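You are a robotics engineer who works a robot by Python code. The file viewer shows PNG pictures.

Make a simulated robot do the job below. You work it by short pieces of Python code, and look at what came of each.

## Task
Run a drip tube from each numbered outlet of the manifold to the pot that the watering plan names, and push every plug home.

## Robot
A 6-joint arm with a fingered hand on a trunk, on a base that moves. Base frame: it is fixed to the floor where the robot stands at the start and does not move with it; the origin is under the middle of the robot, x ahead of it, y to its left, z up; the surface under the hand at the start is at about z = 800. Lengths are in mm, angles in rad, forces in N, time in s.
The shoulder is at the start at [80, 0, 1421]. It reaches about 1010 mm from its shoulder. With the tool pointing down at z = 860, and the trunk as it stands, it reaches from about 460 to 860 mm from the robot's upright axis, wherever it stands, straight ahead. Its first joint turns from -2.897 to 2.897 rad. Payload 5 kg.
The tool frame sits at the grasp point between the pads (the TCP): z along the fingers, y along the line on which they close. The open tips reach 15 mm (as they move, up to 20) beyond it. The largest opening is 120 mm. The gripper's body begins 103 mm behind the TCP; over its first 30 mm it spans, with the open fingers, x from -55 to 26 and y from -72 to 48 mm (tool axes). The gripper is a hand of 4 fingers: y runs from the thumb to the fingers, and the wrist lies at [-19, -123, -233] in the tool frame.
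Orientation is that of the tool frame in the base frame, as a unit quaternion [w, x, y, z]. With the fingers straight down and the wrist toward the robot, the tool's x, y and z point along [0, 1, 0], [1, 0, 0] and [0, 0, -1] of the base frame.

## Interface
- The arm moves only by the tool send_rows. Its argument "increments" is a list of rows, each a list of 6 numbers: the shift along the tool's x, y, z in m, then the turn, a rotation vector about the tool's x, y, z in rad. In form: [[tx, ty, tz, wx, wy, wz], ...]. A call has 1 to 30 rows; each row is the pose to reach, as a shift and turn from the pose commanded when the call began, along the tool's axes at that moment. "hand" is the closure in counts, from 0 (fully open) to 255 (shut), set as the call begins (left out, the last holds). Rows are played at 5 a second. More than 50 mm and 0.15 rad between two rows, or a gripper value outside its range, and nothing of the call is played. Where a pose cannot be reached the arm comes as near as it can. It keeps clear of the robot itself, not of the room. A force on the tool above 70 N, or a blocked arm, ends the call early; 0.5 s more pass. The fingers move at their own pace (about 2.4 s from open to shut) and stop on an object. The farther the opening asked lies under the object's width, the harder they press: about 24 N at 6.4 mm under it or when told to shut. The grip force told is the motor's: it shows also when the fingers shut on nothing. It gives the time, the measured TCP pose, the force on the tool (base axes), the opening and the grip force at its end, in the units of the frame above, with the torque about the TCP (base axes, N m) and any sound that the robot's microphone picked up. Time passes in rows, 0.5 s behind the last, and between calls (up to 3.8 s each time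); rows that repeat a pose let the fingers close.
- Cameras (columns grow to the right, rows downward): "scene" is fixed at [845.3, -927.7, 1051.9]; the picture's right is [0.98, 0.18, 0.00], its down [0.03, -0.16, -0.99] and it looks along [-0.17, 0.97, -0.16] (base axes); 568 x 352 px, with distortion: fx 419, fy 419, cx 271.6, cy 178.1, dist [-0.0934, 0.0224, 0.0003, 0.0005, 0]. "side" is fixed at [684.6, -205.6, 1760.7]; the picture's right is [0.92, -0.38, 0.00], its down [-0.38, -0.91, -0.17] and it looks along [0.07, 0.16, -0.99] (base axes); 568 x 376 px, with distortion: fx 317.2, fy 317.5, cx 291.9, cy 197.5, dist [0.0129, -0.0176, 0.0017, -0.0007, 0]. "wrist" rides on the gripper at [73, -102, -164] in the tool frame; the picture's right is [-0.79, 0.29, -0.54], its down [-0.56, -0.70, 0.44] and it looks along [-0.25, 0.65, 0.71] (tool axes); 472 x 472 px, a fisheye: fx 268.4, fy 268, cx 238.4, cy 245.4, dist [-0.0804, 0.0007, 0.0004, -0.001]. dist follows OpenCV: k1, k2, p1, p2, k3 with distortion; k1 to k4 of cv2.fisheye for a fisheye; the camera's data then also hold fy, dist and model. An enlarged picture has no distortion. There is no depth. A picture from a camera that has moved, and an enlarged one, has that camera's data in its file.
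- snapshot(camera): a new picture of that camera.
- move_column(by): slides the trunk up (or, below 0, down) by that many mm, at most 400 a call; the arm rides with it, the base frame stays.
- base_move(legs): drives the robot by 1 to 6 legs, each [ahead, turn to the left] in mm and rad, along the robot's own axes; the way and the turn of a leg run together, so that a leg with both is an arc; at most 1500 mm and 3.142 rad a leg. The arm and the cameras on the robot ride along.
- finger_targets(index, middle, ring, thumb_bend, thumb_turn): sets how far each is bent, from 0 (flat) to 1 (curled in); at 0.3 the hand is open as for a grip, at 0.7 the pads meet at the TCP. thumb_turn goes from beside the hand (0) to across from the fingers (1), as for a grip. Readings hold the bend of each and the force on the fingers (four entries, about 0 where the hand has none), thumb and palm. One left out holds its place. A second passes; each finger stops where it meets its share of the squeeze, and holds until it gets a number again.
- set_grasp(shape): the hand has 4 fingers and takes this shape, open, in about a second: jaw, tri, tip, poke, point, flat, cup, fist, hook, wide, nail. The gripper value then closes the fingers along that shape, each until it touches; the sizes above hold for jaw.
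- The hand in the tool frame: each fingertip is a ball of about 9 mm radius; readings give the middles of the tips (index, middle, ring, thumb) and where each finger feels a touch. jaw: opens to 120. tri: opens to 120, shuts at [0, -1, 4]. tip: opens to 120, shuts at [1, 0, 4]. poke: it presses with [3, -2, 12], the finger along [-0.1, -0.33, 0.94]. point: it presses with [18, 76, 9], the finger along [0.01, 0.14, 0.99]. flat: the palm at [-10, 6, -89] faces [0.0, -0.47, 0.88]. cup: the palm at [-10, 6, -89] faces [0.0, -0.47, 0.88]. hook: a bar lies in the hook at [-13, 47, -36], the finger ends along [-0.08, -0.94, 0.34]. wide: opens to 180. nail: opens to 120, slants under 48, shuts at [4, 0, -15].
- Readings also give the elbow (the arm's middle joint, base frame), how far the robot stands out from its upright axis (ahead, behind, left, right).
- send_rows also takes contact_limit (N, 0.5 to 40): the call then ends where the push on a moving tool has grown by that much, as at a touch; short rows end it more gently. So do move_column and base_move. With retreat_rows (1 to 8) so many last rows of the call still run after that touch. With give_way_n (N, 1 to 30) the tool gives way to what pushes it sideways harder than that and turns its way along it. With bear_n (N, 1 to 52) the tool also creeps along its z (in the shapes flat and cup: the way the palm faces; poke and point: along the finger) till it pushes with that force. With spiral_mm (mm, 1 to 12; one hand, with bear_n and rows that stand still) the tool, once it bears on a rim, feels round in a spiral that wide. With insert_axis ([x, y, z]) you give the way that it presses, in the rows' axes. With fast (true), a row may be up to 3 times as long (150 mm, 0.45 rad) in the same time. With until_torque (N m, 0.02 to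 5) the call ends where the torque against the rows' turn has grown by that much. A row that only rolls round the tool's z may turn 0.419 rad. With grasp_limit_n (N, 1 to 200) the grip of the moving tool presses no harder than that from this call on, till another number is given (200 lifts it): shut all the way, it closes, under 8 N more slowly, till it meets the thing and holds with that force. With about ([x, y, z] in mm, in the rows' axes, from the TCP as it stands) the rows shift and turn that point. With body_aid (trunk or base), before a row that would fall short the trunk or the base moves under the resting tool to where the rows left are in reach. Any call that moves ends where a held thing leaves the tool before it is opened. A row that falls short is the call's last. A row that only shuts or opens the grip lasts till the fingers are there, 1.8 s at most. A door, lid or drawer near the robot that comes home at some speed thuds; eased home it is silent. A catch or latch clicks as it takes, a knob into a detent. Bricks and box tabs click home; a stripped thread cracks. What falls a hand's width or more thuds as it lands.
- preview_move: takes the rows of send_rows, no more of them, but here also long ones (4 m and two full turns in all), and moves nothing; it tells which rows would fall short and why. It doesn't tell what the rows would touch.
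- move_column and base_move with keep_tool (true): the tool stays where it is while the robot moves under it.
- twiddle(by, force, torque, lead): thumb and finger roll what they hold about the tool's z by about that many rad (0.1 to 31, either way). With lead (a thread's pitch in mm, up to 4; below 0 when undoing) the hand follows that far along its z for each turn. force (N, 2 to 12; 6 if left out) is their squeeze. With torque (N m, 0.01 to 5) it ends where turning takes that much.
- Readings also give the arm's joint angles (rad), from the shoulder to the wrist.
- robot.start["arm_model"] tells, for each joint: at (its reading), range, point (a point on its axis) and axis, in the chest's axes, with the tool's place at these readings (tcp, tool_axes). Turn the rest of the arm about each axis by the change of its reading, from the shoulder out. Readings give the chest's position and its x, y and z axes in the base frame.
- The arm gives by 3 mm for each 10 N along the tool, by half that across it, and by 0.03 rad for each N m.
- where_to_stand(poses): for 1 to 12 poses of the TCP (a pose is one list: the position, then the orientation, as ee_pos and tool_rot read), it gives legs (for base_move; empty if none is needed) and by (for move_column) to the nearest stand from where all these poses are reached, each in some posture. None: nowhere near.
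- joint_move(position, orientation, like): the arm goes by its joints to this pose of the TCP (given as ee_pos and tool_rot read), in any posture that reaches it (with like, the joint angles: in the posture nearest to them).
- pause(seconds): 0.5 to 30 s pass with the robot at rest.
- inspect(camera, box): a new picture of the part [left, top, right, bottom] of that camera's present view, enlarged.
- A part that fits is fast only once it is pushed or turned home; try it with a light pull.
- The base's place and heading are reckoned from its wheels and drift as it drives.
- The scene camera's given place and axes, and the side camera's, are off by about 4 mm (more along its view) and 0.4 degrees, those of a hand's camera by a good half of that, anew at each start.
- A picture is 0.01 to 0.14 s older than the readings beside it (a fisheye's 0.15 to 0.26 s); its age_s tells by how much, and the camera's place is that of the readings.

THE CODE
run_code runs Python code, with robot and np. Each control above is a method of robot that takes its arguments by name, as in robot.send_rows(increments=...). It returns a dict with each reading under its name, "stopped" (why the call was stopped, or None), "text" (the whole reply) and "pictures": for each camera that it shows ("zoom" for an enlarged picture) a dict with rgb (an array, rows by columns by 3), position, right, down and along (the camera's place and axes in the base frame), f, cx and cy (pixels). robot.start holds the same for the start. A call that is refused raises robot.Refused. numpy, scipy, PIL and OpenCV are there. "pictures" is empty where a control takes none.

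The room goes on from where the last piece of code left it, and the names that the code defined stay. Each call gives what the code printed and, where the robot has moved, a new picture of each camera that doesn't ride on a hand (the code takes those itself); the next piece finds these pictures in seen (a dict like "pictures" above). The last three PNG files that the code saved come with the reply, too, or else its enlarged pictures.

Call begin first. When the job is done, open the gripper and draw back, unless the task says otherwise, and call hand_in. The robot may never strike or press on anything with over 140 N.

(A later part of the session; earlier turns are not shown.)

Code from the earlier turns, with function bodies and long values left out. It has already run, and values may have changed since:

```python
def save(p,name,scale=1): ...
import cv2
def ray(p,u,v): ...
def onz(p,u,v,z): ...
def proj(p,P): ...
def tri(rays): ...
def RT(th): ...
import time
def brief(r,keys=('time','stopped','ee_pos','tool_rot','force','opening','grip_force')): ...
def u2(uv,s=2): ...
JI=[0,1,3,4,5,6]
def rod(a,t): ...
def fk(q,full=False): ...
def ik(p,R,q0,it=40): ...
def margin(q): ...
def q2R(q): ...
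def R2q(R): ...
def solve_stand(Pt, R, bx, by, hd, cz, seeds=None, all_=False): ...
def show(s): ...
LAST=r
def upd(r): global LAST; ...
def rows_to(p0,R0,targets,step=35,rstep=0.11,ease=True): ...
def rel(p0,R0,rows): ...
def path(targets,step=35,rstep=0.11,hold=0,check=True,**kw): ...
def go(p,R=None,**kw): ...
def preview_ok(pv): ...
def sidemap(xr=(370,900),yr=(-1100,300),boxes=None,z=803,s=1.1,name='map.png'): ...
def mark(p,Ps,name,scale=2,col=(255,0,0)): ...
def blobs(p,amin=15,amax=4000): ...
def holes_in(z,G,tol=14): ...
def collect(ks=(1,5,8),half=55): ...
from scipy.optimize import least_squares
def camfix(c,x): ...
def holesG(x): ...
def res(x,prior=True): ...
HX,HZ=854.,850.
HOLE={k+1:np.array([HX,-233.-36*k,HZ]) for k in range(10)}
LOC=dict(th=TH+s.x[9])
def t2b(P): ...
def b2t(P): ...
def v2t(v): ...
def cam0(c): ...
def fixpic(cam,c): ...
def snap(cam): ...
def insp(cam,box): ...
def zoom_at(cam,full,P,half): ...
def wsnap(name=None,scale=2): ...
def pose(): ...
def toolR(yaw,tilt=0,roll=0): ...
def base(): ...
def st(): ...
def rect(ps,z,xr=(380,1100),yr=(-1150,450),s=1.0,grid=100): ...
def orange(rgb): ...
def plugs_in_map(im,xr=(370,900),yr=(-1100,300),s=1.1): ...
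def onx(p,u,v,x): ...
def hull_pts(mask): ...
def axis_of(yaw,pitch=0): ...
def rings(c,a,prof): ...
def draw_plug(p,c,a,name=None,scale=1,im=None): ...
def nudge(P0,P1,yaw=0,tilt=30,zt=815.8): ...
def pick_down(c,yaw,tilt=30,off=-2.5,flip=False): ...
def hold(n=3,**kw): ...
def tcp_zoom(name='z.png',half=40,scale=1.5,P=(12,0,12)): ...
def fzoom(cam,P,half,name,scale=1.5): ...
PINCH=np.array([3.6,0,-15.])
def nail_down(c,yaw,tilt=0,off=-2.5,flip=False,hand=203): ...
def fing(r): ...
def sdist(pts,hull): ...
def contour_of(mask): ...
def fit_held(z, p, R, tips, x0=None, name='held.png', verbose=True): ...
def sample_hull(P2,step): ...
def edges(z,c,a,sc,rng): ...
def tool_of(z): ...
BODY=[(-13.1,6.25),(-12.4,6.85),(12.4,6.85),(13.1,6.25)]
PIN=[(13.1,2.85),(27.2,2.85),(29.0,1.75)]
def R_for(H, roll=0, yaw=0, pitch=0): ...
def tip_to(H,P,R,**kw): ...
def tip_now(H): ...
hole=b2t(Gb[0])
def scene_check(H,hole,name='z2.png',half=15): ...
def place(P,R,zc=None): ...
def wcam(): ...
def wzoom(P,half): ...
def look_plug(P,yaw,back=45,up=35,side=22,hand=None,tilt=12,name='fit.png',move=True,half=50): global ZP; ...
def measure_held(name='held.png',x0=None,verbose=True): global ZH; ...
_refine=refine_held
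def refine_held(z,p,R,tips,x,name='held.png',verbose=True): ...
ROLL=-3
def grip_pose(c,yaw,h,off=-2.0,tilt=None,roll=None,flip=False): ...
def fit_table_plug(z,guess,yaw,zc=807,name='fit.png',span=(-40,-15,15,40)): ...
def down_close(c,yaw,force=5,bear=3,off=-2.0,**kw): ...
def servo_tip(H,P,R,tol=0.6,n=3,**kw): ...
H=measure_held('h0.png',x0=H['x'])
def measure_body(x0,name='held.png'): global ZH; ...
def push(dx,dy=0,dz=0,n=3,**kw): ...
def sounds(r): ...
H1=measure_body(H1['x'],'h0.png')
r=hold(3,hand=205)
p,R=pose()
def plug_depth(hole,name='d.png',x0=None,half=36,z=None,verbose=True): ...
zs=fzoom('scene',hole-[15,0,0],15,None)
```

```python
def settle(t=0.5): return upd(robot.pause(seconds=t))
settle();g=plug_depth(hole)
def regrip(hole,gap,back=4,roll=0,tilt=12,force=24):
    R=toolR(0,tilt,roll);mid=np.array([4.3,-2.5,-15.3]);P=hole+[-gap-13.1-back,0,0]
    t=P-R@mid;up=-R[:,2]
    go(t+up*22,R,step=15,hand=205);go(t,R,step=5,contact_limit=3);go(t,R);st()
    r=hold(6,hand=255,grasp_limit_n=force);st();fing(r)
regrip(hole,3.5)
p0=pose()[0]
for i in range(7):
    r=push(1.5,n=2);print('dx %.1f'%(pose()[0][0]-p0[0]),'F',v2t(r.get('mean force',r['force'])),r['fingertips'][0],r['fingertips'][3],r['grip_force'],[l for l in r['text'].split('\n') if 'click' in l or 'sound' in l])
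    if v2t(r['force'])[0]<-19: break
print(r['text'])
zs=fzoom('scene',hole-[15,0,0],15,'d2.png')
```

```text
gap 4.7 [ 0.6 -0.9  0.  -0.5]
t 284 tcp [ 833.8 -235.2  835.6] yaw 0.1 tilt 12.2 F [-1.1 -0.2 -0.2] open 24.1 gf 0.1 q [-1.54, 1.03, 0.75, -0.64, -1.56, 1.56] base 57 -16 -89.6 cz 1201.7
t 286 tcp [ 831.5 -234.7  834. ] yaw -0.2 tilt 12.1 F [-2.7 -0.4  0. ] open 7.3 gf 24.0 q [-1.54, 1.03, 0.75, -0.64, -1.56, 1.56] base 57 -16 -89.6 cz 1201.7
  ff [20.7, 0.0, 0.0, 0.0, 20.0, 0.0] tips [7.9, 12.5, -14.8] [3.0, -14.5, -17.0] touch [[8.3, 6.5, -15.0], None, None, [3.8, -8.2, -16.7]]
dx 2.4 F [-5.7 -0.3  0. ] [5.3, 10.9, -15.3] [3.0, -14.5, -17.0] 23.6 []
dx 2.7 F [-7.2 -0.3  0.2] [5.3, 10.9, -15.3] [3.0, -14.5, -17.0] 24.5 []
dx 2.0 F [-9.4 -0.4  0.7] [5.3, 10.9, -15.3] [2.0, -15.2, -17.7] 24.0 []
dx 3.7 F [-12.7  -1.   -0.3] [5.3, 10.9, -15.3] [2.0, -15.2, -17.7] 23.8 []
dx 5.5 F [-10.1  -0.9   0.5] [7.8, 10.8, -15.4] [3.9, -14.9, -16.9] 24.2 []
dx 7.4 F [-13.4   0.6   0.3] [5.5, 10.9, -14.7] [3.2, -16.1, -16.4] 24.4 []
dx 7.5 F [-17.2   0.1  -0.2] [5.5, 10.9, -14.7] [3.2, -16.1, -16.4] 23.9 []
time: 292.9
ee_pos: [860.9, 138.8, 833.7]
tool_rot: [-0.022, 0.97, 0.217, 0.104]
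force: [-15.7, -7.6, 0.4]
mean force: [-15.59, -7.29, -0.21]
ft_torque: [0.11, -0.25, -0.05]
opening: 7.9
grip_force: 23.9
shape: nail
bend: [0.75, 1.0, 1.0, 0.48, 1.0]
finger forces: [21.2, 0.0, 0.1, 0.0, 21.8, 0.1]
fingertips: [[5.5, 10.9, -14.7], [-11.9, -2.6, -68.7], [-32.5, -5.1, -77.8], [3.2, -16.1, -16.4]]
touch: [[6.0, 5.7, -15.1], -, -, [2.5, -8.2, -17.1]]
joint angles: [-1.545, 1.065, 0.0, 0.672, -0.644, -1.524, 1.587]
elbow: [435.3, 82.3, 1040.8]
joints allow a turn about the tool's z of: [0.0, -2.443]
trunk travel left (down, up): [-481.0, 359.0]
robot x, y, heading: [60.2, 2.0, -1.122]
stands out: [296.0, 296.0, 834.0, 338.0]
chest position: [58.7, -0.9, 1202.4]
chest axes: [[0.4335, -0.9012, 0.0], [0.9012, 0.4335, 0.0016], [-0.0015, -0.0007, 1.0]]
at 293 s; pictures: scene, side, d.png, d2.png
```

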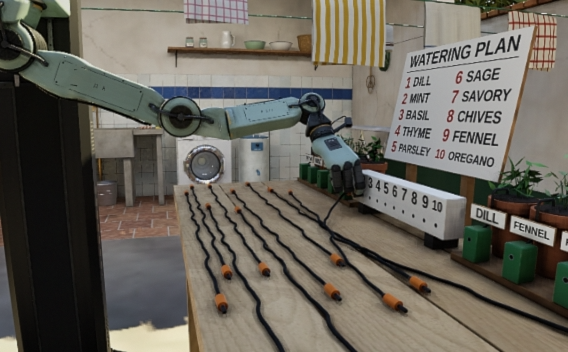

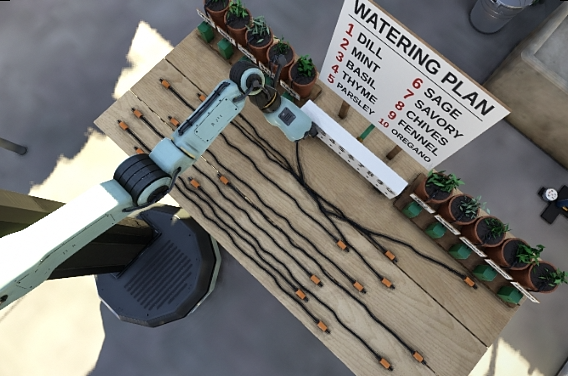

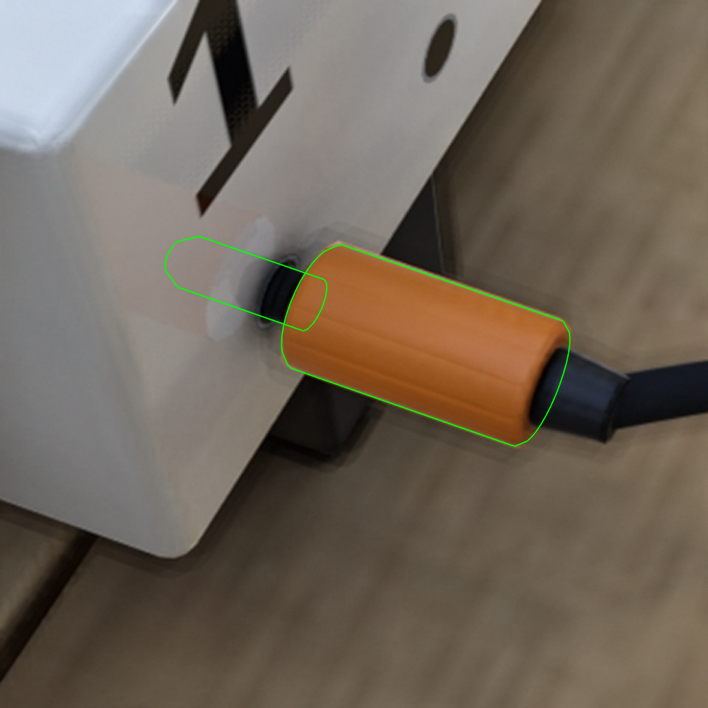

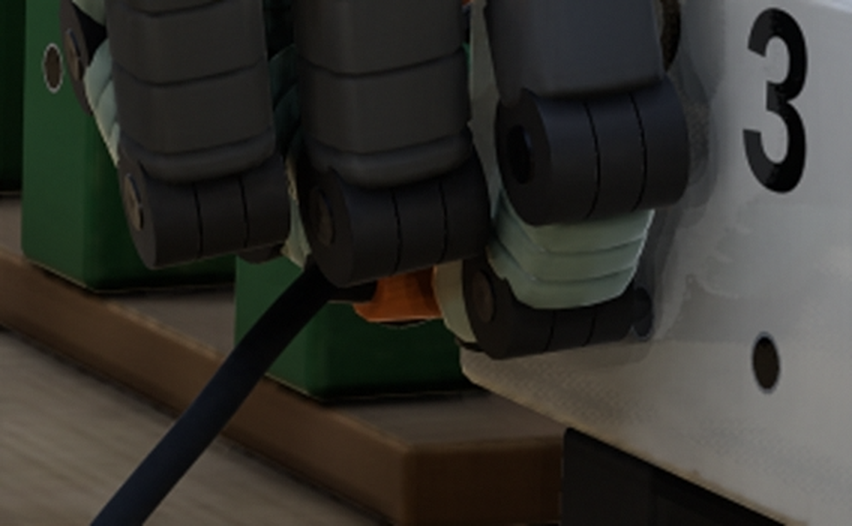

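```python
KNOWN=('time','ee_pos','tool_rot','force','mean force','ft_torque','opening','grip_force','shape','bend','finger forces','fingertips','touch','joint angles','elbow','joints allow','trunk travel','robot x','stands out','chest ','stopped in row')
def upd(r):
    global LAST
    LAST=r
    if r.get('stopped') and 'as much as was asked' not in r['stopped']: print('STOPPED:',r['stopped'])
    for l in r['text'].split('\n'):
        if l and not l.startswith(KNOWN): print('  >>',l)
    return r
for i in range(4):
    r=push(-2.2,n=2);print('dx %.1f'%(pose()[0][0]-p0[0]),'F',v2t(r.get('mean force',r['force'])))
    if v2t(r.get('mean force',r['force']))[0]>3.5: break
r=push(2,n=2);r=hold(3,hand=205)
p,R=pose();go(p-R[:,2]*22+[-4,0,0],R,step=6);go([770,-225,875],toolR(0,25),step=15);settle()
plug_depth(hole)
zs=fzoom('scene',hole-[15,0,0],15,None);plug_depth(hole,'d2.png',z=zs)
```

```text
dx 6.6 F [-11.9   0.3  -0.2]
dx 5.6 F [-5.6 -0.2 -0.1]
dx 5.3 F [-2.4 -0.4 -0.1]
dx 3.9 F [ 3.5 -1.3  0.2]
gap 0.8 [-1.5 -0.   0.3  0.4]
gap -0.6 [ 0.  -0.3  0.3  0.8]
at 303 s; pictures: scene, side, d.png, d2.png
```

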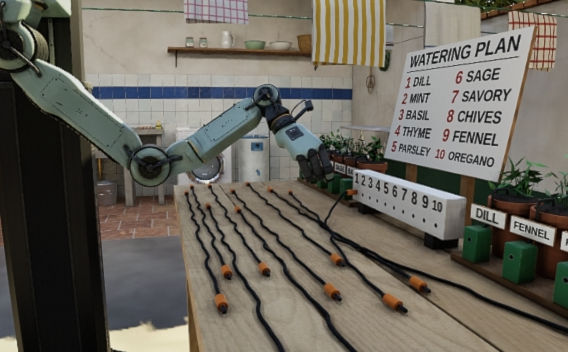

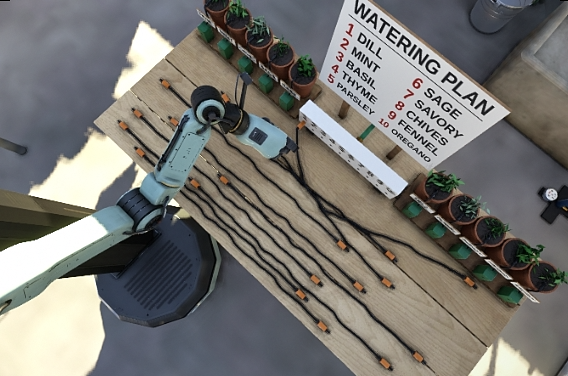

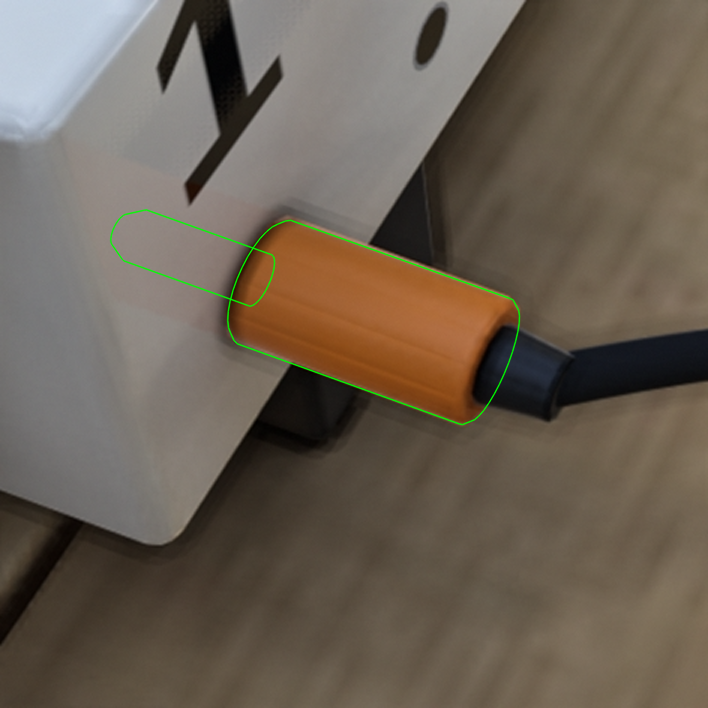

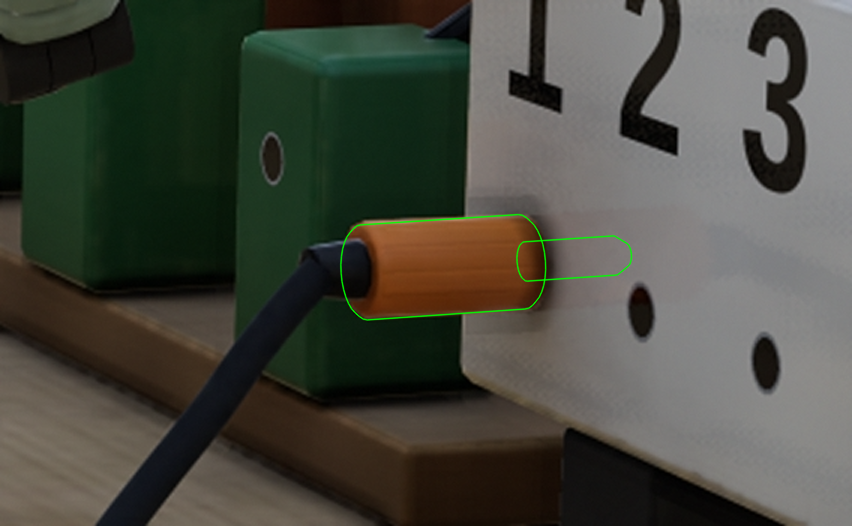

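```python
def solve_stand(Pt,R,bx,by,hd,cz,seeds=None,all_=False,up=False):
    Rb=RT(np.radians(hd));p=Rb.T@(np.array(Pt,float)-[bx,by,cz]);Rc=Rb.T@R
    wc=p+Rc@np.array([-19,-123,-233.]);az=np.arctan2(wc[1],wc[0]-80)
    if np.linalg.norm(wc-[80,0,0])>760: return [] if all_ else None
    out=[]
    for s in (seeds or [(0,-1.3,0),(-0.6,-1.3,2.3),(0.3,-1.3,-1.8)]):
        q0=[-az,0.6,0,1.2,*s] if not up else [(-az+2*np.pi)%(2*np.pi)-np.pi,-1.0,0,0.8,*s]
        q,ok=ik(p,Rc,q0,25)
        if ok:
            el=Rb@fk(q,True)[2][2]+[bx,by,cz]
            out.append((margin(q),q,el))
    out.sort(key=lambda a:-a[0])
    return out if all_ else (out[0] if out else None)
t0=time.time()
for bx in (57,160,260):
  for X in (450,550,650,750):
    best=[]
    for cz in (1300,1400,1480,1560):
      for dy in (0,150,300,450,600):
        s_=solve_stand([X,0,795],toolR(-90,10),bx,dy,-90,cz,seeds=[(-0.6,-1.5,2.6),(0.3,-1.5,-2.8)])
        if s_: best.append((round(s_[0],2),cz,dy,np.round(s_[1][JI],2).tolist(),np.round(s_[2])))
    best.sort(key=lambda a:-a[0]);print(bx,X,best[:2])
print(time.time()-t0)
```

```text
57 450 [(0.19, 1300, 600, [-0.84, 0.98, 0.45, -0.55, -1.82, 2.44], array([ 326.,  280., 1107.])), (0.08, 1480, 300, [-1.27, 0.47, 0.88, -0.34, -1.93, 2.88], array([ 265.,  156., 1134.]))]
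57 550 [(0.07, 1400, 300, [-1.32, 0.79, 0.54, -0.31, -1.92, 2.93], array([ 363.,  140., 1141.])), (0.05, 1300, 450, [-1.1, 0.97, 0.48, -0.44, -1.95, 2.67], array([ 376.,  209., 1101.]))]
57 650 []
57 750 []
160 450 [(0.28, 1560, 450, [-0.93, 0.57, 0.42, -0.49, -1.48, 2.73], array([ 362.,  218., 1239.])), (0.26, 1400, 600, [-0.73, 0.69, 0.73, -0.58, -1.75, 2.35], array([ 352.,  305., 1110.]))]
160 550 [(0.17, 1300, 600, [-0.84, 0.96, 0.49, -0.55, -1.83, 2.43], array([ 425.,  282., 1100.])), (0.08, 1480, 300, [-1.27, 0.46, 0.9, -0.34, -1.93, 2.87], array([ 364.,  156., 1131.]))]
160 650 [(0.07, 1400, 300, [-1.31, 0.77, 0.58, -0.31, -1.94, 2.92], array([ 461.,  141., 1135.])), (0.03, 1300, 450, [-1.1, 0.95, 0.53, -0.44, -1.98, 2.66], array([ 475.,  211., 1093.]))]
160 750 []
260 450 [(0.43, 1480, 600, [-0.6, 0.53, 0.77, -0.61, -1.58, 2.31], array([ 394.,  322., 1148.])), (0.4, 1560, 450, [-0.79, 0.24, 0.98, -0.55, -1.61, 2.51], array([ 356.,  275., 1174.]))]
260 550 [(0.28, 1560, 450, [-0.93, 0.57, 0.42, -0.49, -1.48, 2.73], array([ 462.,  218., 1239.])), (0.26, 1400, 600, [-0.73, 0.69, 0.73, -0.58, -1.75, 2.35], array([ 452.,  305., 1110.]))]
260 650 [(0.17, 1300, 600, [-0.84, 0.96, 0.49, -0.55, -1.83, 2.43], array([ 525.,  282., 1100.])), (0.08, 1480, 300, [-1.27, 0.46, 0.9, -0.34, -1.93, 2.87], array([ 464.,  156., 1131.]))]
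260 750 [(0.07, 1400, 300, [-1.31, 0.77, 0.58, -0.31, -1.94, 2.92], array([ 561.,  141., 1135.])), (0.03, 1300, 450, [-1.1, 0.95, 0.53, -0.44, -1.98, 2.66], array([ 575.,  211., 1093.]))]
4.304938316345215
at 303 s; pictures: none, as the robot has not moved
```

```python
for k in range(1,11): HOLE[k]=np.array([HX,-232.2-36.2*(k-1),850.2])
for i,nm in enumerate(['BASIL','SAGE','CHIVES','MINT','THYME']): HOLE[nm]=np.array([HX,-145.1+90*i,850.2])
for i,nm in enumerate(['DILL','FENNEL','PARSLEY','OREGANO','SAVORY']): HOLE[nm]=np.array([HX,-645.1-90*i,850.2])
PLAN={1:'DILL',2:'MINT',3:'BASIL',4:'THYME',5:'PARSLEY',6:'SAGE',7:'SAVORY',8:'CHIVES',9:'FENNEL',10:'OREGANO'}
SB=[[90,30,290,190],[330,220,530,376],[150,120,350,280],[230,80,430,240],[250,200,450,360],[340,150,540,310]]
def sidemap(boxes=None,name='map.png',xr=(390,900),yr=(-1080,290),s=1.15,z=805):
    ps=[snap('side')]+[insp('side',b) for b in (SB if boxes is None else boxes)]
    im=rect(ps,z,xr,yr,s,50);save(im,name)
    pl=[p for p in plugs_in_map(rect(ps,807,xr,yr,s,0),xr,yr,s) if p[0]<850];print(pl)
    global PS;PS=ps
    return pl
def column_to(cz,keep=True):
    d=cz-LAST['chest position'][2]
    if abs(d)>8: upd(robot.move_column(by=float(d),keep_tool=keep))
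def park():
    p,R=pose();bx,by,_=base()
    column_to(1280)
    path([(np.array([min(p[0],700),p[1],900.]),R),(np.array([560,by-400,900.]),toolR(20,15)),(np.array([330,by-600,900.]),toolR(0,15))],step=45,rstep=0.13)
park();st();sidemap();
```

```text
t 308 tcp [ 329.4 -617.2  894.8] yaw 0.4 tilt 15.4 F [ 0.5 -0.3 -0.8] open 24.1 gf 0.0 q [-0.44, 0.34, 2.0, -0.07, -1.65, 0.51] base 57 -16 -89.6 cz 1279.5
[(832, -906, 92, 321), (758, 21, 77, 308), (733, -688, 91, 294), (708, 70, 88, 304), (666, -730, 96, 282), (660, 196, 89, 310), (659, -563, 88, 270), (602, -677, 91, 275), (590, 82, 90, 286), (572, -924, 92, 288), (562, -168, 91, 300), (532, -572, 87, 274), (530, 187, 91, 321), (496, -865, 89, 287), (493, -110, 89, 306), (473, -569, 92, 275), (472, 190, 90, 305), (450, -672, 89, 272), (448, 85, 89, 312)]
at 308 s; pictures: scene, side, map.png
```

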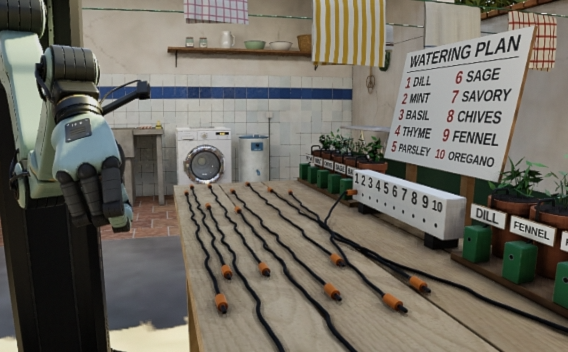

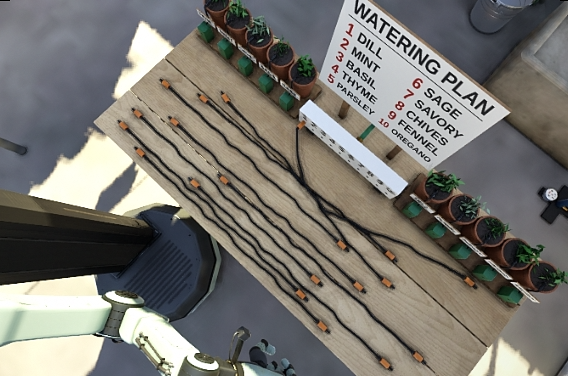

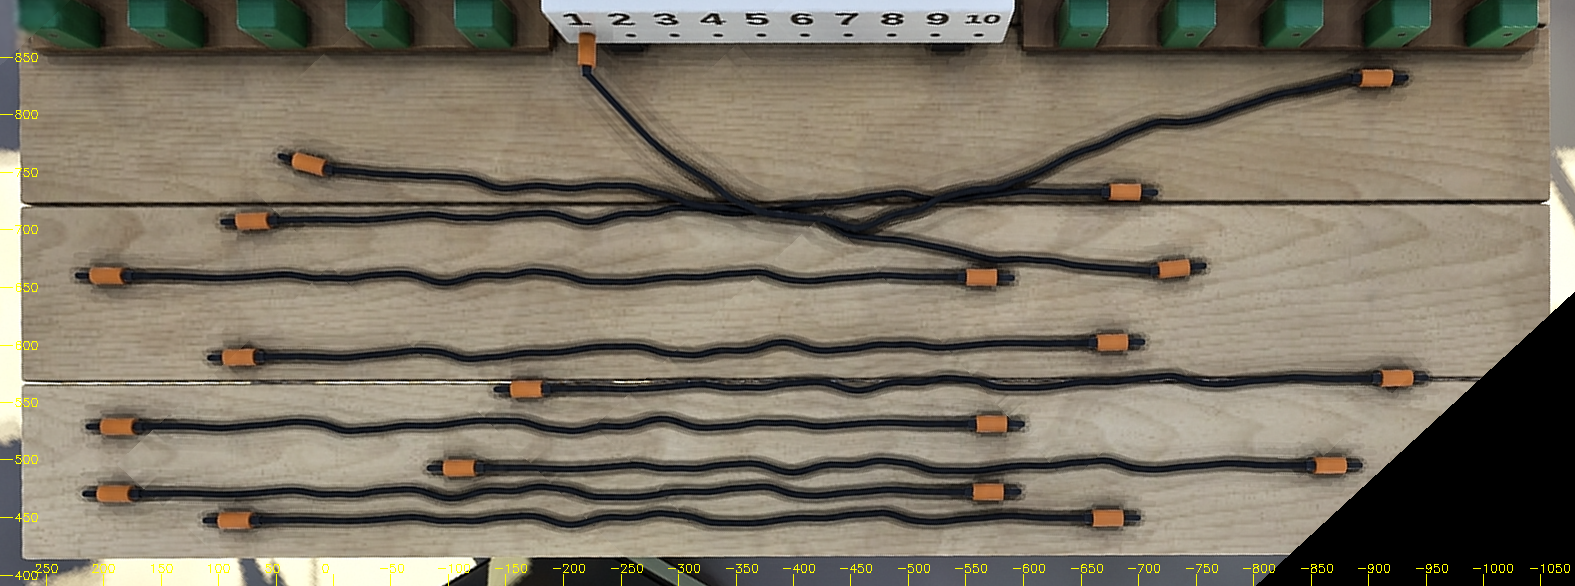

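```python
def drive_to(y,x=100,maxd=0.2):
    bx,by,hd=base();dy=y-by;dx=x-bx
    if abs(dy)<15: return
    dl=np.clip(np.arctan(dx/-dy),-maxd,maxd) if abs(dx)>8 else 0.   # heading offset from -90 deg
    cur=np.radians(hd+90);legs=[]
    if abs(dl-cur)>0.015: legs.append([0.,float(dl-cur)]);cur=dl
    legs.append([float(-dy/np.cos(cur)),0.])
    if abs(cur)>0.03: legs.append([0.,float(-cur)])
    r=upd(robot.base_move(legs=legs));print('base',np.round(base(),1))
drive_to(230)
path([(np.array([560,-120,890.]),toolR(30,12)),(np.array([700,-20,870.]),toolR(70,12))],step=45,rstep=0.13)
column_to(1220)
c,yw,e=look_plug([758,21],77,hand=203);print(c,yw,e);st()
def find_hole(name,half=22,img='hole.png',tol=14):
    G=HOLE[name];z=wzoom(G,half);best=None
    for b in blobs(z,40,9000):
        o,d=ray(z,*b['uv']);dist=np.linalg.norm(np.cross(G-o,d));size=b['ax'][1]*((G-o)@z['along'])/z['f']
        if dist<tol and 5<size<10.5 and (best is None or dist<best[0]): best=(dist,b,size)
    if best is None: mark(z,[G],img,1);raise RuntimeError('hole not seen')
    P=onz(z,*best[1]['uv'],G[2]);o,d=ray(z,*best[1]['uv'])
    if img:
        im=mark(z,[P],None,1);save(im,img)
    print('  hole',name,P-G,'size %.1f'%best[2],'ray',np.round(d,2).tolist())
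    return P
P=find_hole('MINT');P=find_hole('CHIVES',img='hole2.png')
```

```text
base [ 96.9 225.5 -89.9]
[756.4  13.9 807. ] 75.72502401800413 0.0927106586466645
t 318 tcp [725.9 -19.3 840.3] yaw 77.0 tilt 11.7 F [-0.   0.7  0. ] open 24.4 gf 0.1 q [-1.18, 0.53, 1.69, 0.26, -1.59, -0.0] base 97 226 -89.9 cz 1222.3
  hole MINT [-0.7 -8.1  0. ] size 8.4 ray [0.76, 0.27, -0.59]
  hole CHIVES [ 0.1 -6.8  0. ] size 7.3 ray [0.79, -0.04, -0.61]
at 318 s; pictures: scene, side, fit.png, hole.png, hole2.png
```

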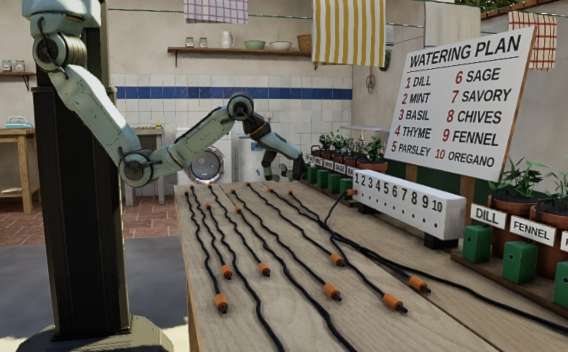

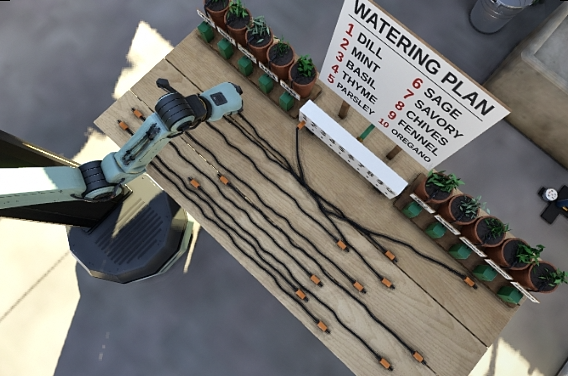

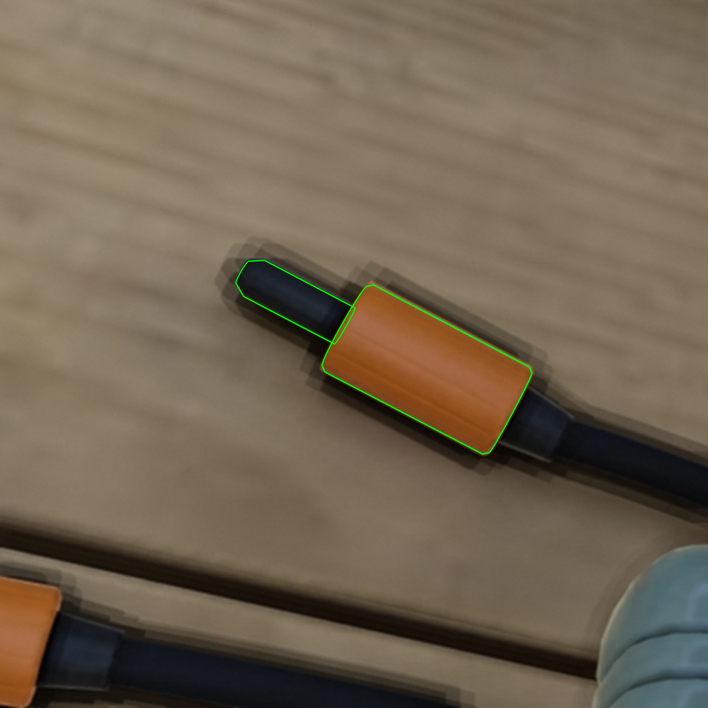

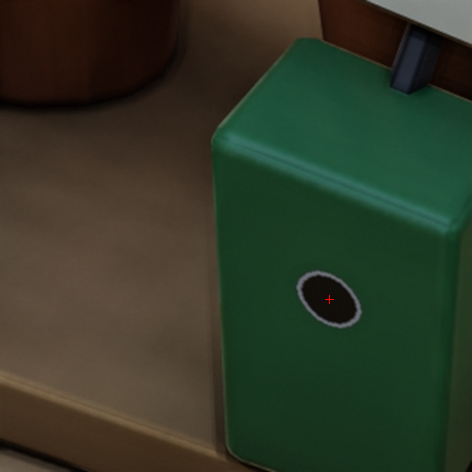

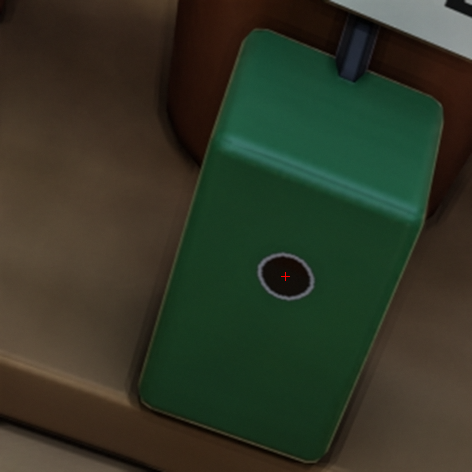

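```python
def shift_frame(d):
    # things measured at nominal+d: move the frame so that they read nominal
    LOC['off']=LOC['off']+RT(LOC['th'])@np.array([d[0],d[1],0.])
shift_frame([-0.3,-7.4]);c=c-[-0.3,-7.4,0]
OPEN=208
def pick(c,yw,off=-3.0,side=0,flip=False,lift=24,**kw):
    l=axis_of(yw+(180 if flip else 0)-90)*side   # toward the index side
    if flip: kw=dict(dict(tilt=0,roll=ROLL),**kw)
    go(*grip_pose(c+l,yw,24,off,flip=flip,**kw),hand=OPEN,step=20)
    r=down_close(c+l,yw,off=off,flip=flip,**kw)
    p,R=pose();r=go(p+[0,0,lift],R,step=8);fing(r);print('  opening',r['opening'])
    if not 5<r['opening']<12: raise RuntimeError('bad grip')
def down_close(c,yaw,force=5,bear=3,off=-3.0,**kw):
    go(*grip_pose(c,yaw,8,off,**kw),step=6,rstep=0.06,contact_limit=4)
    r=go(*grip_pose(c,yaw,-4,off,**kw),step=1.5,contact_limit=2.5)
    p,R=pose();h=(p+R@PINCH)[2];print('  down: pinch height %.1f'%h,r.get('touch'))
    if h>812.8: raise RuntimeError('stopped high')
    r=hold(2,bear_n=bear)
    r=hold(7,hand=255,grasp_limit_n=force,bear_n=bear)
    return r
pick(c,yw,side=1.5);H=measure_held('h0.png');st()
```

```text
down: pinch height 811.2 None
  ff [4.6, 0.1, 0.0, 0.0, 4.3, 0.0] tips [5.6, 11.0, -15.0] [3.3, -16.9, -16.6] touch [[3.9, 3.7, -13.0], None, None, [4.0, -9.3, -13.6]]
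  opening 7.0
  t 327.0 held c [  4.9  -3.  -10.6] yaw -10.1 pitch -9.8 tip [33.  -8.1 -5.7] n 61 71 err 0.09 tips [5.6, 11.0, -15.0] [3.3, -16.9, -16.6]
t 327 tcp [758.5  17.  818.7] yaw 75.8 tilt 9.9 F [-0.1  0.   0.1] open 7.0 gf 5.2 q [-1.27, 0.51, 1.64, 0.18, -1.44, 0.04] base 97 233 -89.9 cz 1222.3
at 327 s; pictures: scene, side, h0.png
```

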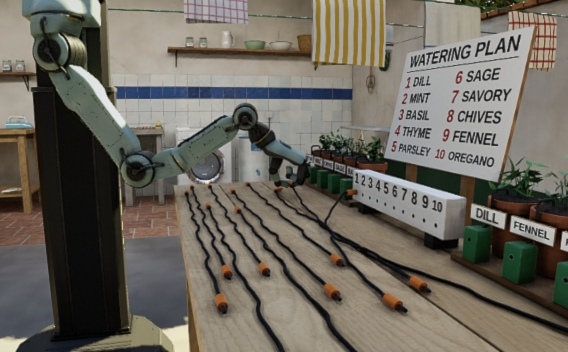

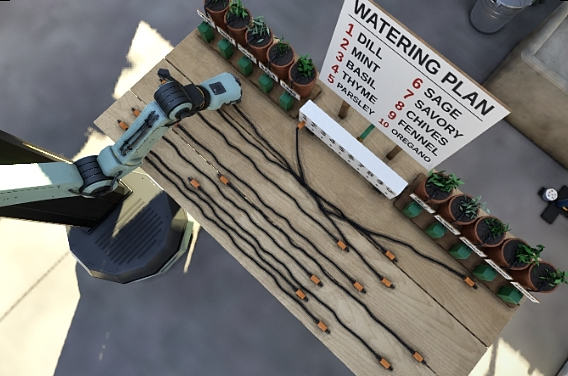

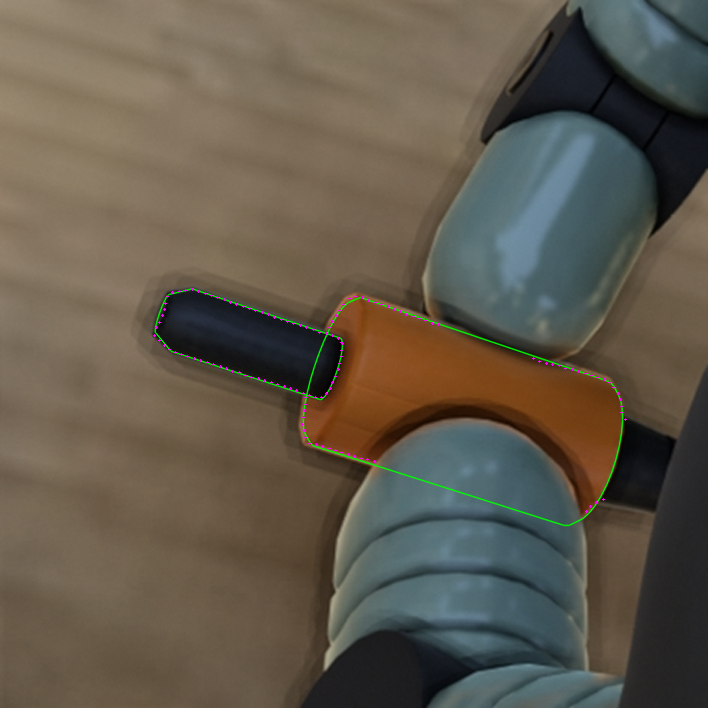

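```python
def carry(H,wps,step=22,limit=4,rstep=0.09):
    # waypoints: (x,y,z of the plug's centre, yaw of the pin)
    tg=[]
    for x,y,z,yaw in wps:
        R=R_for(H,0,yaw);tg.append((np.array([x,y,z],float)-R@H['c'],R))
    r=path(tg,step=step,rstep=rstep,**({} if limit is None else dict(contact_limit=limit)))
    if r['stopped']: print('carry stopped',r['stopped']);st();raise RuntimeError('carry stopped')
def sight(name,H,roll=0,stand=55):
    R=R_for(H,roll,0,12);tip_to(H,HOLE[name]-[stand,0,-3],R,step=18,rstep=0.08);settle(0.6)
    P=find_hole(name);shift_frame(P-HOLE[name])
    return measure_held('h0.png',x0=H['x'])
def feed(name,H,roll=0,dy=0,dz=0):
    hole=HOLE[name]+[0,dy,dz]
    R=R_for(H,roll);tip_to(H,hole-[16,0,0],R,step=12,rstep=0.07,contact_limit=4)
    H=measure_held('h0.png',x0=H['x']);R=R_for(H,roll)
    e=servo_tip(H,hole-[4,0,0],R,step=5,rstep=0.05,contact_limit=4);print('  at -4: err',e)
    r=push(15,n=15,contact_limit=3.2);d=tip_now(H)-hole;print('  fed: depth',d,'F',v2t(r['force']),'stopped' if r['stopped'] else '')
    return H,d[0]
carry(H,[(735,90,845,70),(720,135,850,35),(740,125,850,0)],limit=None);st()
H=sight('MINT',H)
H,d=feed('MINT',H);z=tcp_zoom('z1.png',P=(20,0,-10))
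```

```text
t 331 tcp [737.  124.1 837.8] yaw -8.0 tilt 10.0 F [ 0.4 -1.3 -0.7] open 7.0 gf 4.9 q [-1.74, 0.69, 1.4, -0.74, -2.01, 1.58] base 97 233 -89.9 cz 1222.3
  hole MINT [-1.5 -1.9  0. ] size 7.1 ray [0.3, -0.45, -0.84]
  t 333.1 held c [  5.4  -3.4 -10.2] yaw -8.8 pitch -8.2 tip [33.7 -7.8 -6. ] n 56 71 err 0.06 tips [5.9, 10.8, -14.1] [2.9, -16.2, -15.3]
  t 336.4 held c [ 5.6 -3.6 -9.2] yaw -5.4 pitch -5.9 tip [34.3 -6.3 -6.2] n 57 71 err 0.07 tips [5.9, 10.8, -14.1] [3.4, -16.2, -16.2]
  at -4: err [ 1.8 -0.  -0.3]
  fed: depth [ 7.8 -0.2 -0.7] F [ 0.3  0.3 -0.4] stopped
at 342 s; pictures: scene, side, hole.png, h0.png, z1.png
```

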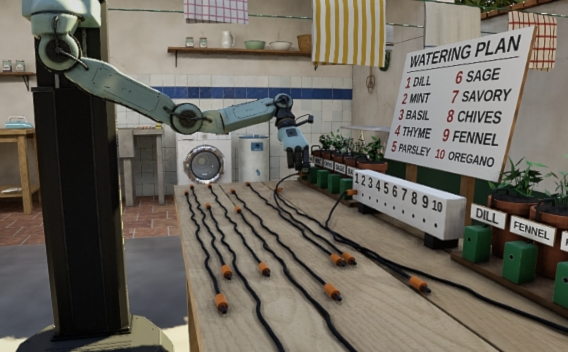

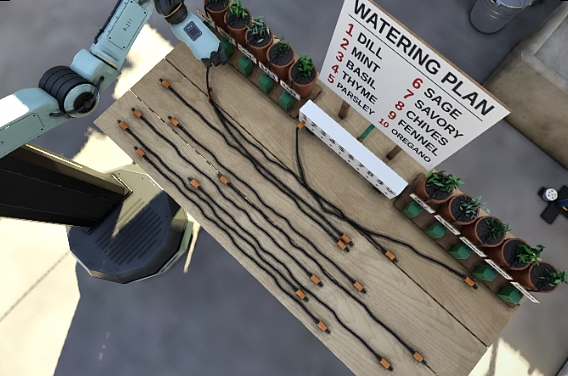

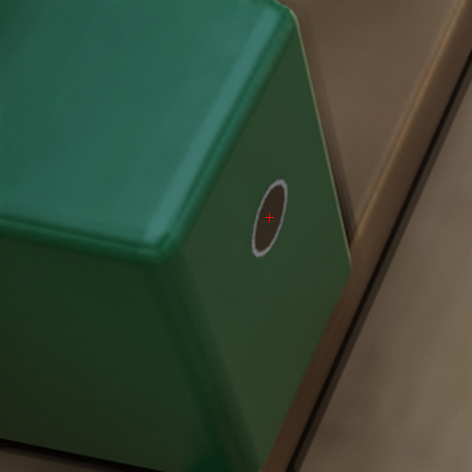

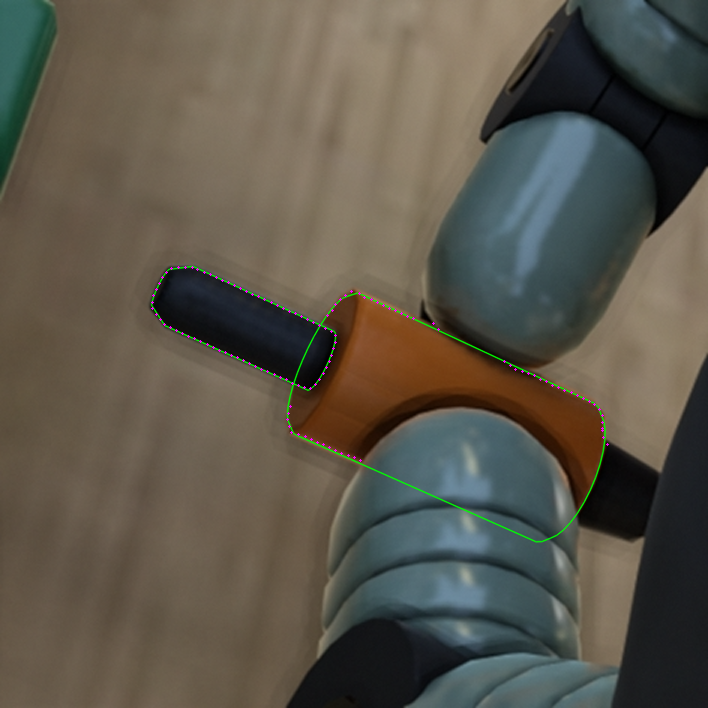

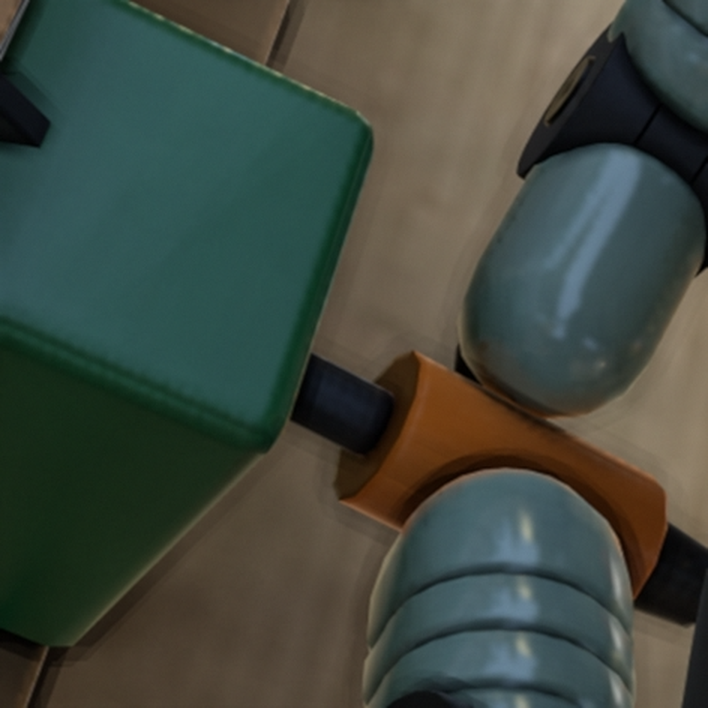

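```python
def home(name,gap,roll=0,tilt=12,back=4.5,fmax=17.5,verify=True):
    hole=HOLE[name];R=toolR(0,tilt,roll);mid=np.array([4.3,-2.5,-15.3])
    r=hold(3,hand=OPEN)
    t=hole+[-gap-13.1-back,0,0]-R@mid
    go(t,R,step=3,rstep=0.05,contact_limit=4)
    if np.linalg.norm(pose()[0]-t)>1.0: go(t,R,step=3,contact_limit=4)
    r=hold(6,hand=255,grasp_limit_n=24);x0=pose()[0][0];print('  regrip open',r['opening'],'at',pose()[0]-t,'F',v2t(r['force']))
    log=[]
    if gap>4.5: r=push(gap-3.5,n=max(2,int(gap-3)),contact_limit=12)
    for i in range(10):
        F=v2t(r.get('mean force',r['force']));log.append((round(pose()[0][0]-x0,1),round(-F[0],1)))
        if -F[0]>fmax or pose()[0][0]-x0>gap+5.5: break
        r=push(2.0 if -F[0]<13 else 1.3,n=2)
    print('  push log',[(float(a),float(b)) for a,b in log])
    r=push(-min(-F[0]*0.38,7.5),n=3);print('  relaxed F',v2t(r.get('mean force',r['force'])))
    r=hold(3,hand=OPEN)
    p,R=pose();go(p+[-5,0,0]-R[:,2]*4,R,step=4);p,R=pose();go(p-R[:,2]*24+[-3,0,0],R,step=8)
    if verify: return check(name)
def check(name,img='d.png'):
    hole=HOLE[name];go(hole+[-80,0,32],toolR(0,25),step=18,rstep=0.09);settle(0.7)
    return plug_depth(hole,img)
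r=push(2.5,contact_limit=3);d=(tip_now(H)-HOLE['MINT'])[0];print(d)
home('MINT',16-d);st()
```

```text
9.600766542751899
  regrip open 6.7 at [0.5 0.4 0.3] F [-0.7 -2.2 -0.6]
  push log [(1.6, 4.4), (3.3, 7.2), (6.2, 6.7), (6.6, 9.5), (6.5, 13.0), (8.0, 16.7), (8.7, 17.8)]
  relaxed F [-5.  -0.7  1.1]
gap 6.1 [-0.5 -0.2  2.   0.8]
t 363 tcp [774.7 124.9 882.4] yaw 0.1 tilt 25.1 F [ 0.1 -0.6 -0.1] open 23.5 gf 0.1 q [-1.74, 0.62, 1.59, -0.73, -1.82, 1.55] base 99 235 -89.9 cz 1222.4
at 363 s; pictures: scene, side, d.png
```

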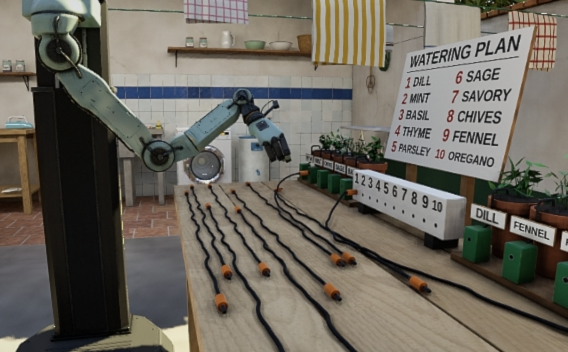

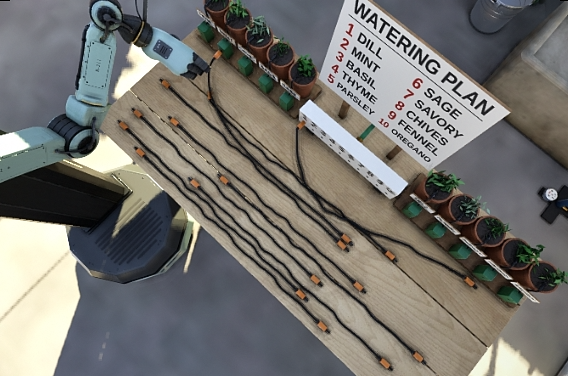

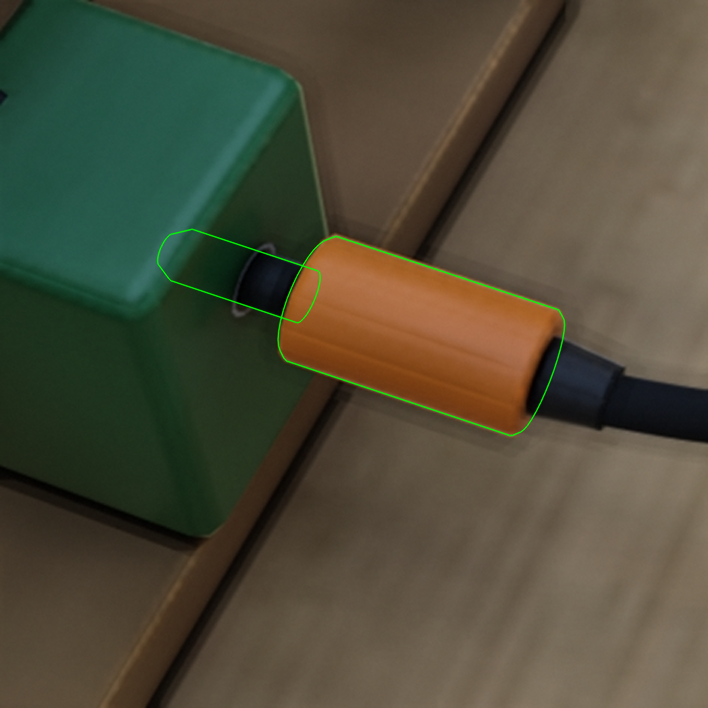

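```python
MID=np.array([4.3,-2.5,-15.6])
def shoulder(name,gap,roll=0,tilt=12,back=20.5,force=7,fmax=20,approach=True,dy=0,dz=0):
    hole=HOLE[name]+[0,dy,dz];R=toolR(0,tilt,roll)
    t=hole+[-gap-13.1-back,0,0]-R@MID
    if approach: go(t-R[:,2]*24,R,step=15,rstep=0.09,hand=OPEN)
    else: hold(3,hand=OPEN)
    go(t,R,step=4,rstep=0.05,contact_limit=4)
    if np.linalg.norm(pose()[0]-t)>0.9: go(t,R,step=3,contact_limit=4)
    r=hold(7,hand=255,grasp_limit_n=force);x0=pose()[0][0];print('  regrip open',r['opening'],'at',pose()[0]-t,'F',v2t(r.get('mean force',r['force'])));fing(r)
    for i in range(16):
        F=v2t(r.get('mean force',r['force']))
        if -F[0]>fmax or pose()[0][0]-x0>gap+10: break
        r=push(1.8,n=2);print('   dx %.1f'%(pose()[0][0]-x0),'F',v2t(r.get('mean force',r['force'])),'open',r['opening'],r['fingertips'][0],r['fingertips'][3])
shoulder('MINT',6.1)
z=tcp_zoom('z1.png',P=(20,0,-10));zs=fzoom('scene',HOLE['MINT']-[15,0,0],13,'d2.png')
```

```text
regrip open 3.4 at [-0.1 -0.1 -0. ] F [-0.1  0.2  0.1]
  ff [4.8, 0.1, 0.0, 0.0, 3.9, 0.0] tips [5.0, 10.2, -14.4] [3.1, -11.1, -15.5] touch [[6.9, 4.6, -14.1], None, None, [4.7, -4.2, -14.8]]
   dx 0.9 F [-5.   0.5 -0.1] open 3.4 [5.0, 10.2, -14.4] [3.1, -11.1, -15.5]
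   dx 1.4 F [-8.6 -0.3 -0.1] open 3.4 [5.0, 10.2, -14.4] [1.7, -10.7, -16.6]
   dx 2.2 F [-11.9   0.    0.1] open 3.4 [5.0, 10.2, -14.4] [1.7, -10.7, -16.6]
   dx 3.5 F [-13.7   0.1   0.2] open 3.1 [5.0, 10.2, -14.4] [1.7, -10.7, -16.6]
   dx 3.9 F [-17.2  -0.5   0.4] open 3.1 [5.0, 10.2, -14.4] [0.9, -11.2, -16.7]
   dx 3.9 F [-21.   -0.6   0.9] open 3.4 [5.0, 10.2, -14.4] [0.9, -11.2, -16.7]
at 376 s; pictures: scene, side, z1.png, d2.png
```

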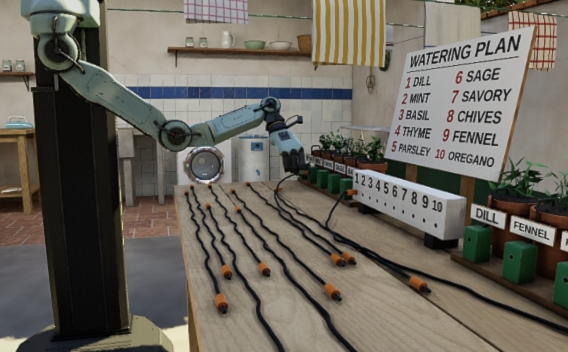

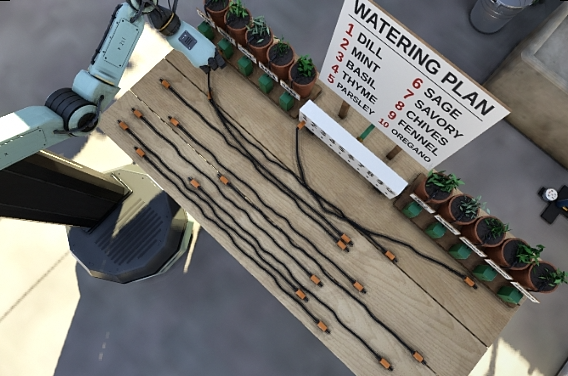

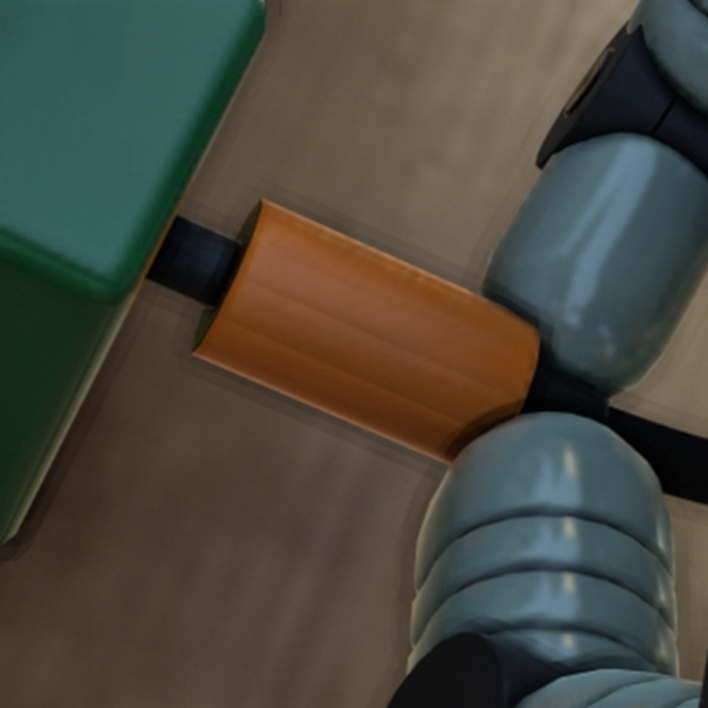

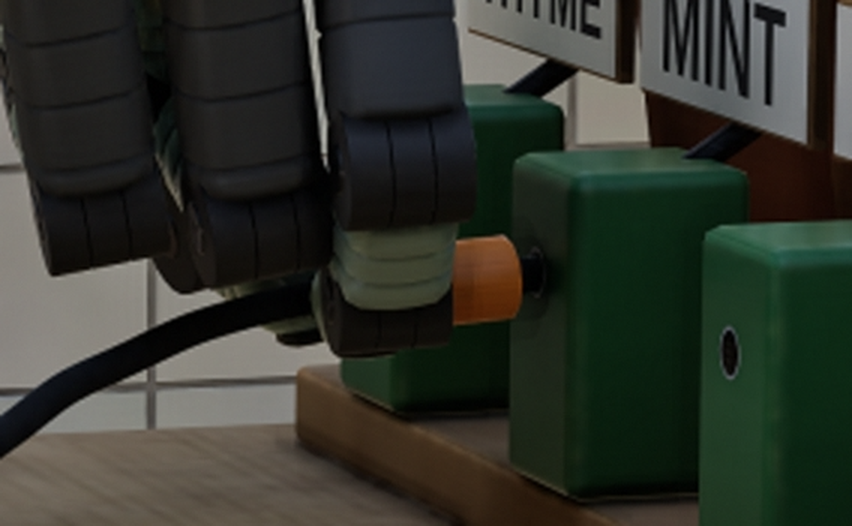

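```python
hole=HOLE['MINT']
r=push(-4,n=2);print(v2t(r.get('mean force',r['force'])));settle()
p,R=pose();x0=np.r_[R.T@(hole-[19.3,0,0]-p),0,-12]
z=wzoom(hole-[15,0,0],36);p2,R2=tool_of(z)
def fit_free(z,c0,name='f.png'):
    sc=((c0-z['position'])@z['along'])/z['f'];x=np.r_[c0,0,0]
    for rng in (2.5,1.5,1.0,0.8):
        eb,ep=edges(z,x[:3],axis_of(x[3],x[4]),sc,rng)
        def f(x):
            c,a=x[:3],axis_of(x[3],x[4]);d=np.r_[sdist(eb,proj(z,rings(c,a,BODY))),sdist(ep,proj(z,rings(c,a,PIN))) if len(ep) else []]*sc
            return np.r_[np.sign(d)*np.sqrt(2*(np.sqrt(1+(d/0.2)**2)-1))*0.5,(x[2]-c0[2])/1.0,x[3:]/15]
        x=least_squares(f,x).x
    im=draw_plug(z,x[:3],axis_of(x[3],x[4]),None,1.5)
    for u,v in np.vstack([eb,ep]): cv2.circle(im,(int((u+.5)*1.5),int((v+.5)*1.5)),1,(255,0,255),-1)
    save(im,name);return x
x=fit_free(z,hole-[19.3,0,0]);print(x[:3]-hole,x[3:])
zs=fzoom('side',hole-[15,0,0],14,'s.png')
zs=fzoom('scene',hole-[15,0,0],13,None);x=fit_free(zs,hole-[19.3,0,0],'f2.png');print(x[:3]-hole,x[3:])
```

```text
[-13.5  -0.8   0.8]
[-19.   -1.7  -1.7] [ 1.8 -1.2]
[-22.4   1.4  -0. ] [-3.9 -4.4]
at 377 s; pictures: scene, side, f.png, s.png, f2.png
```

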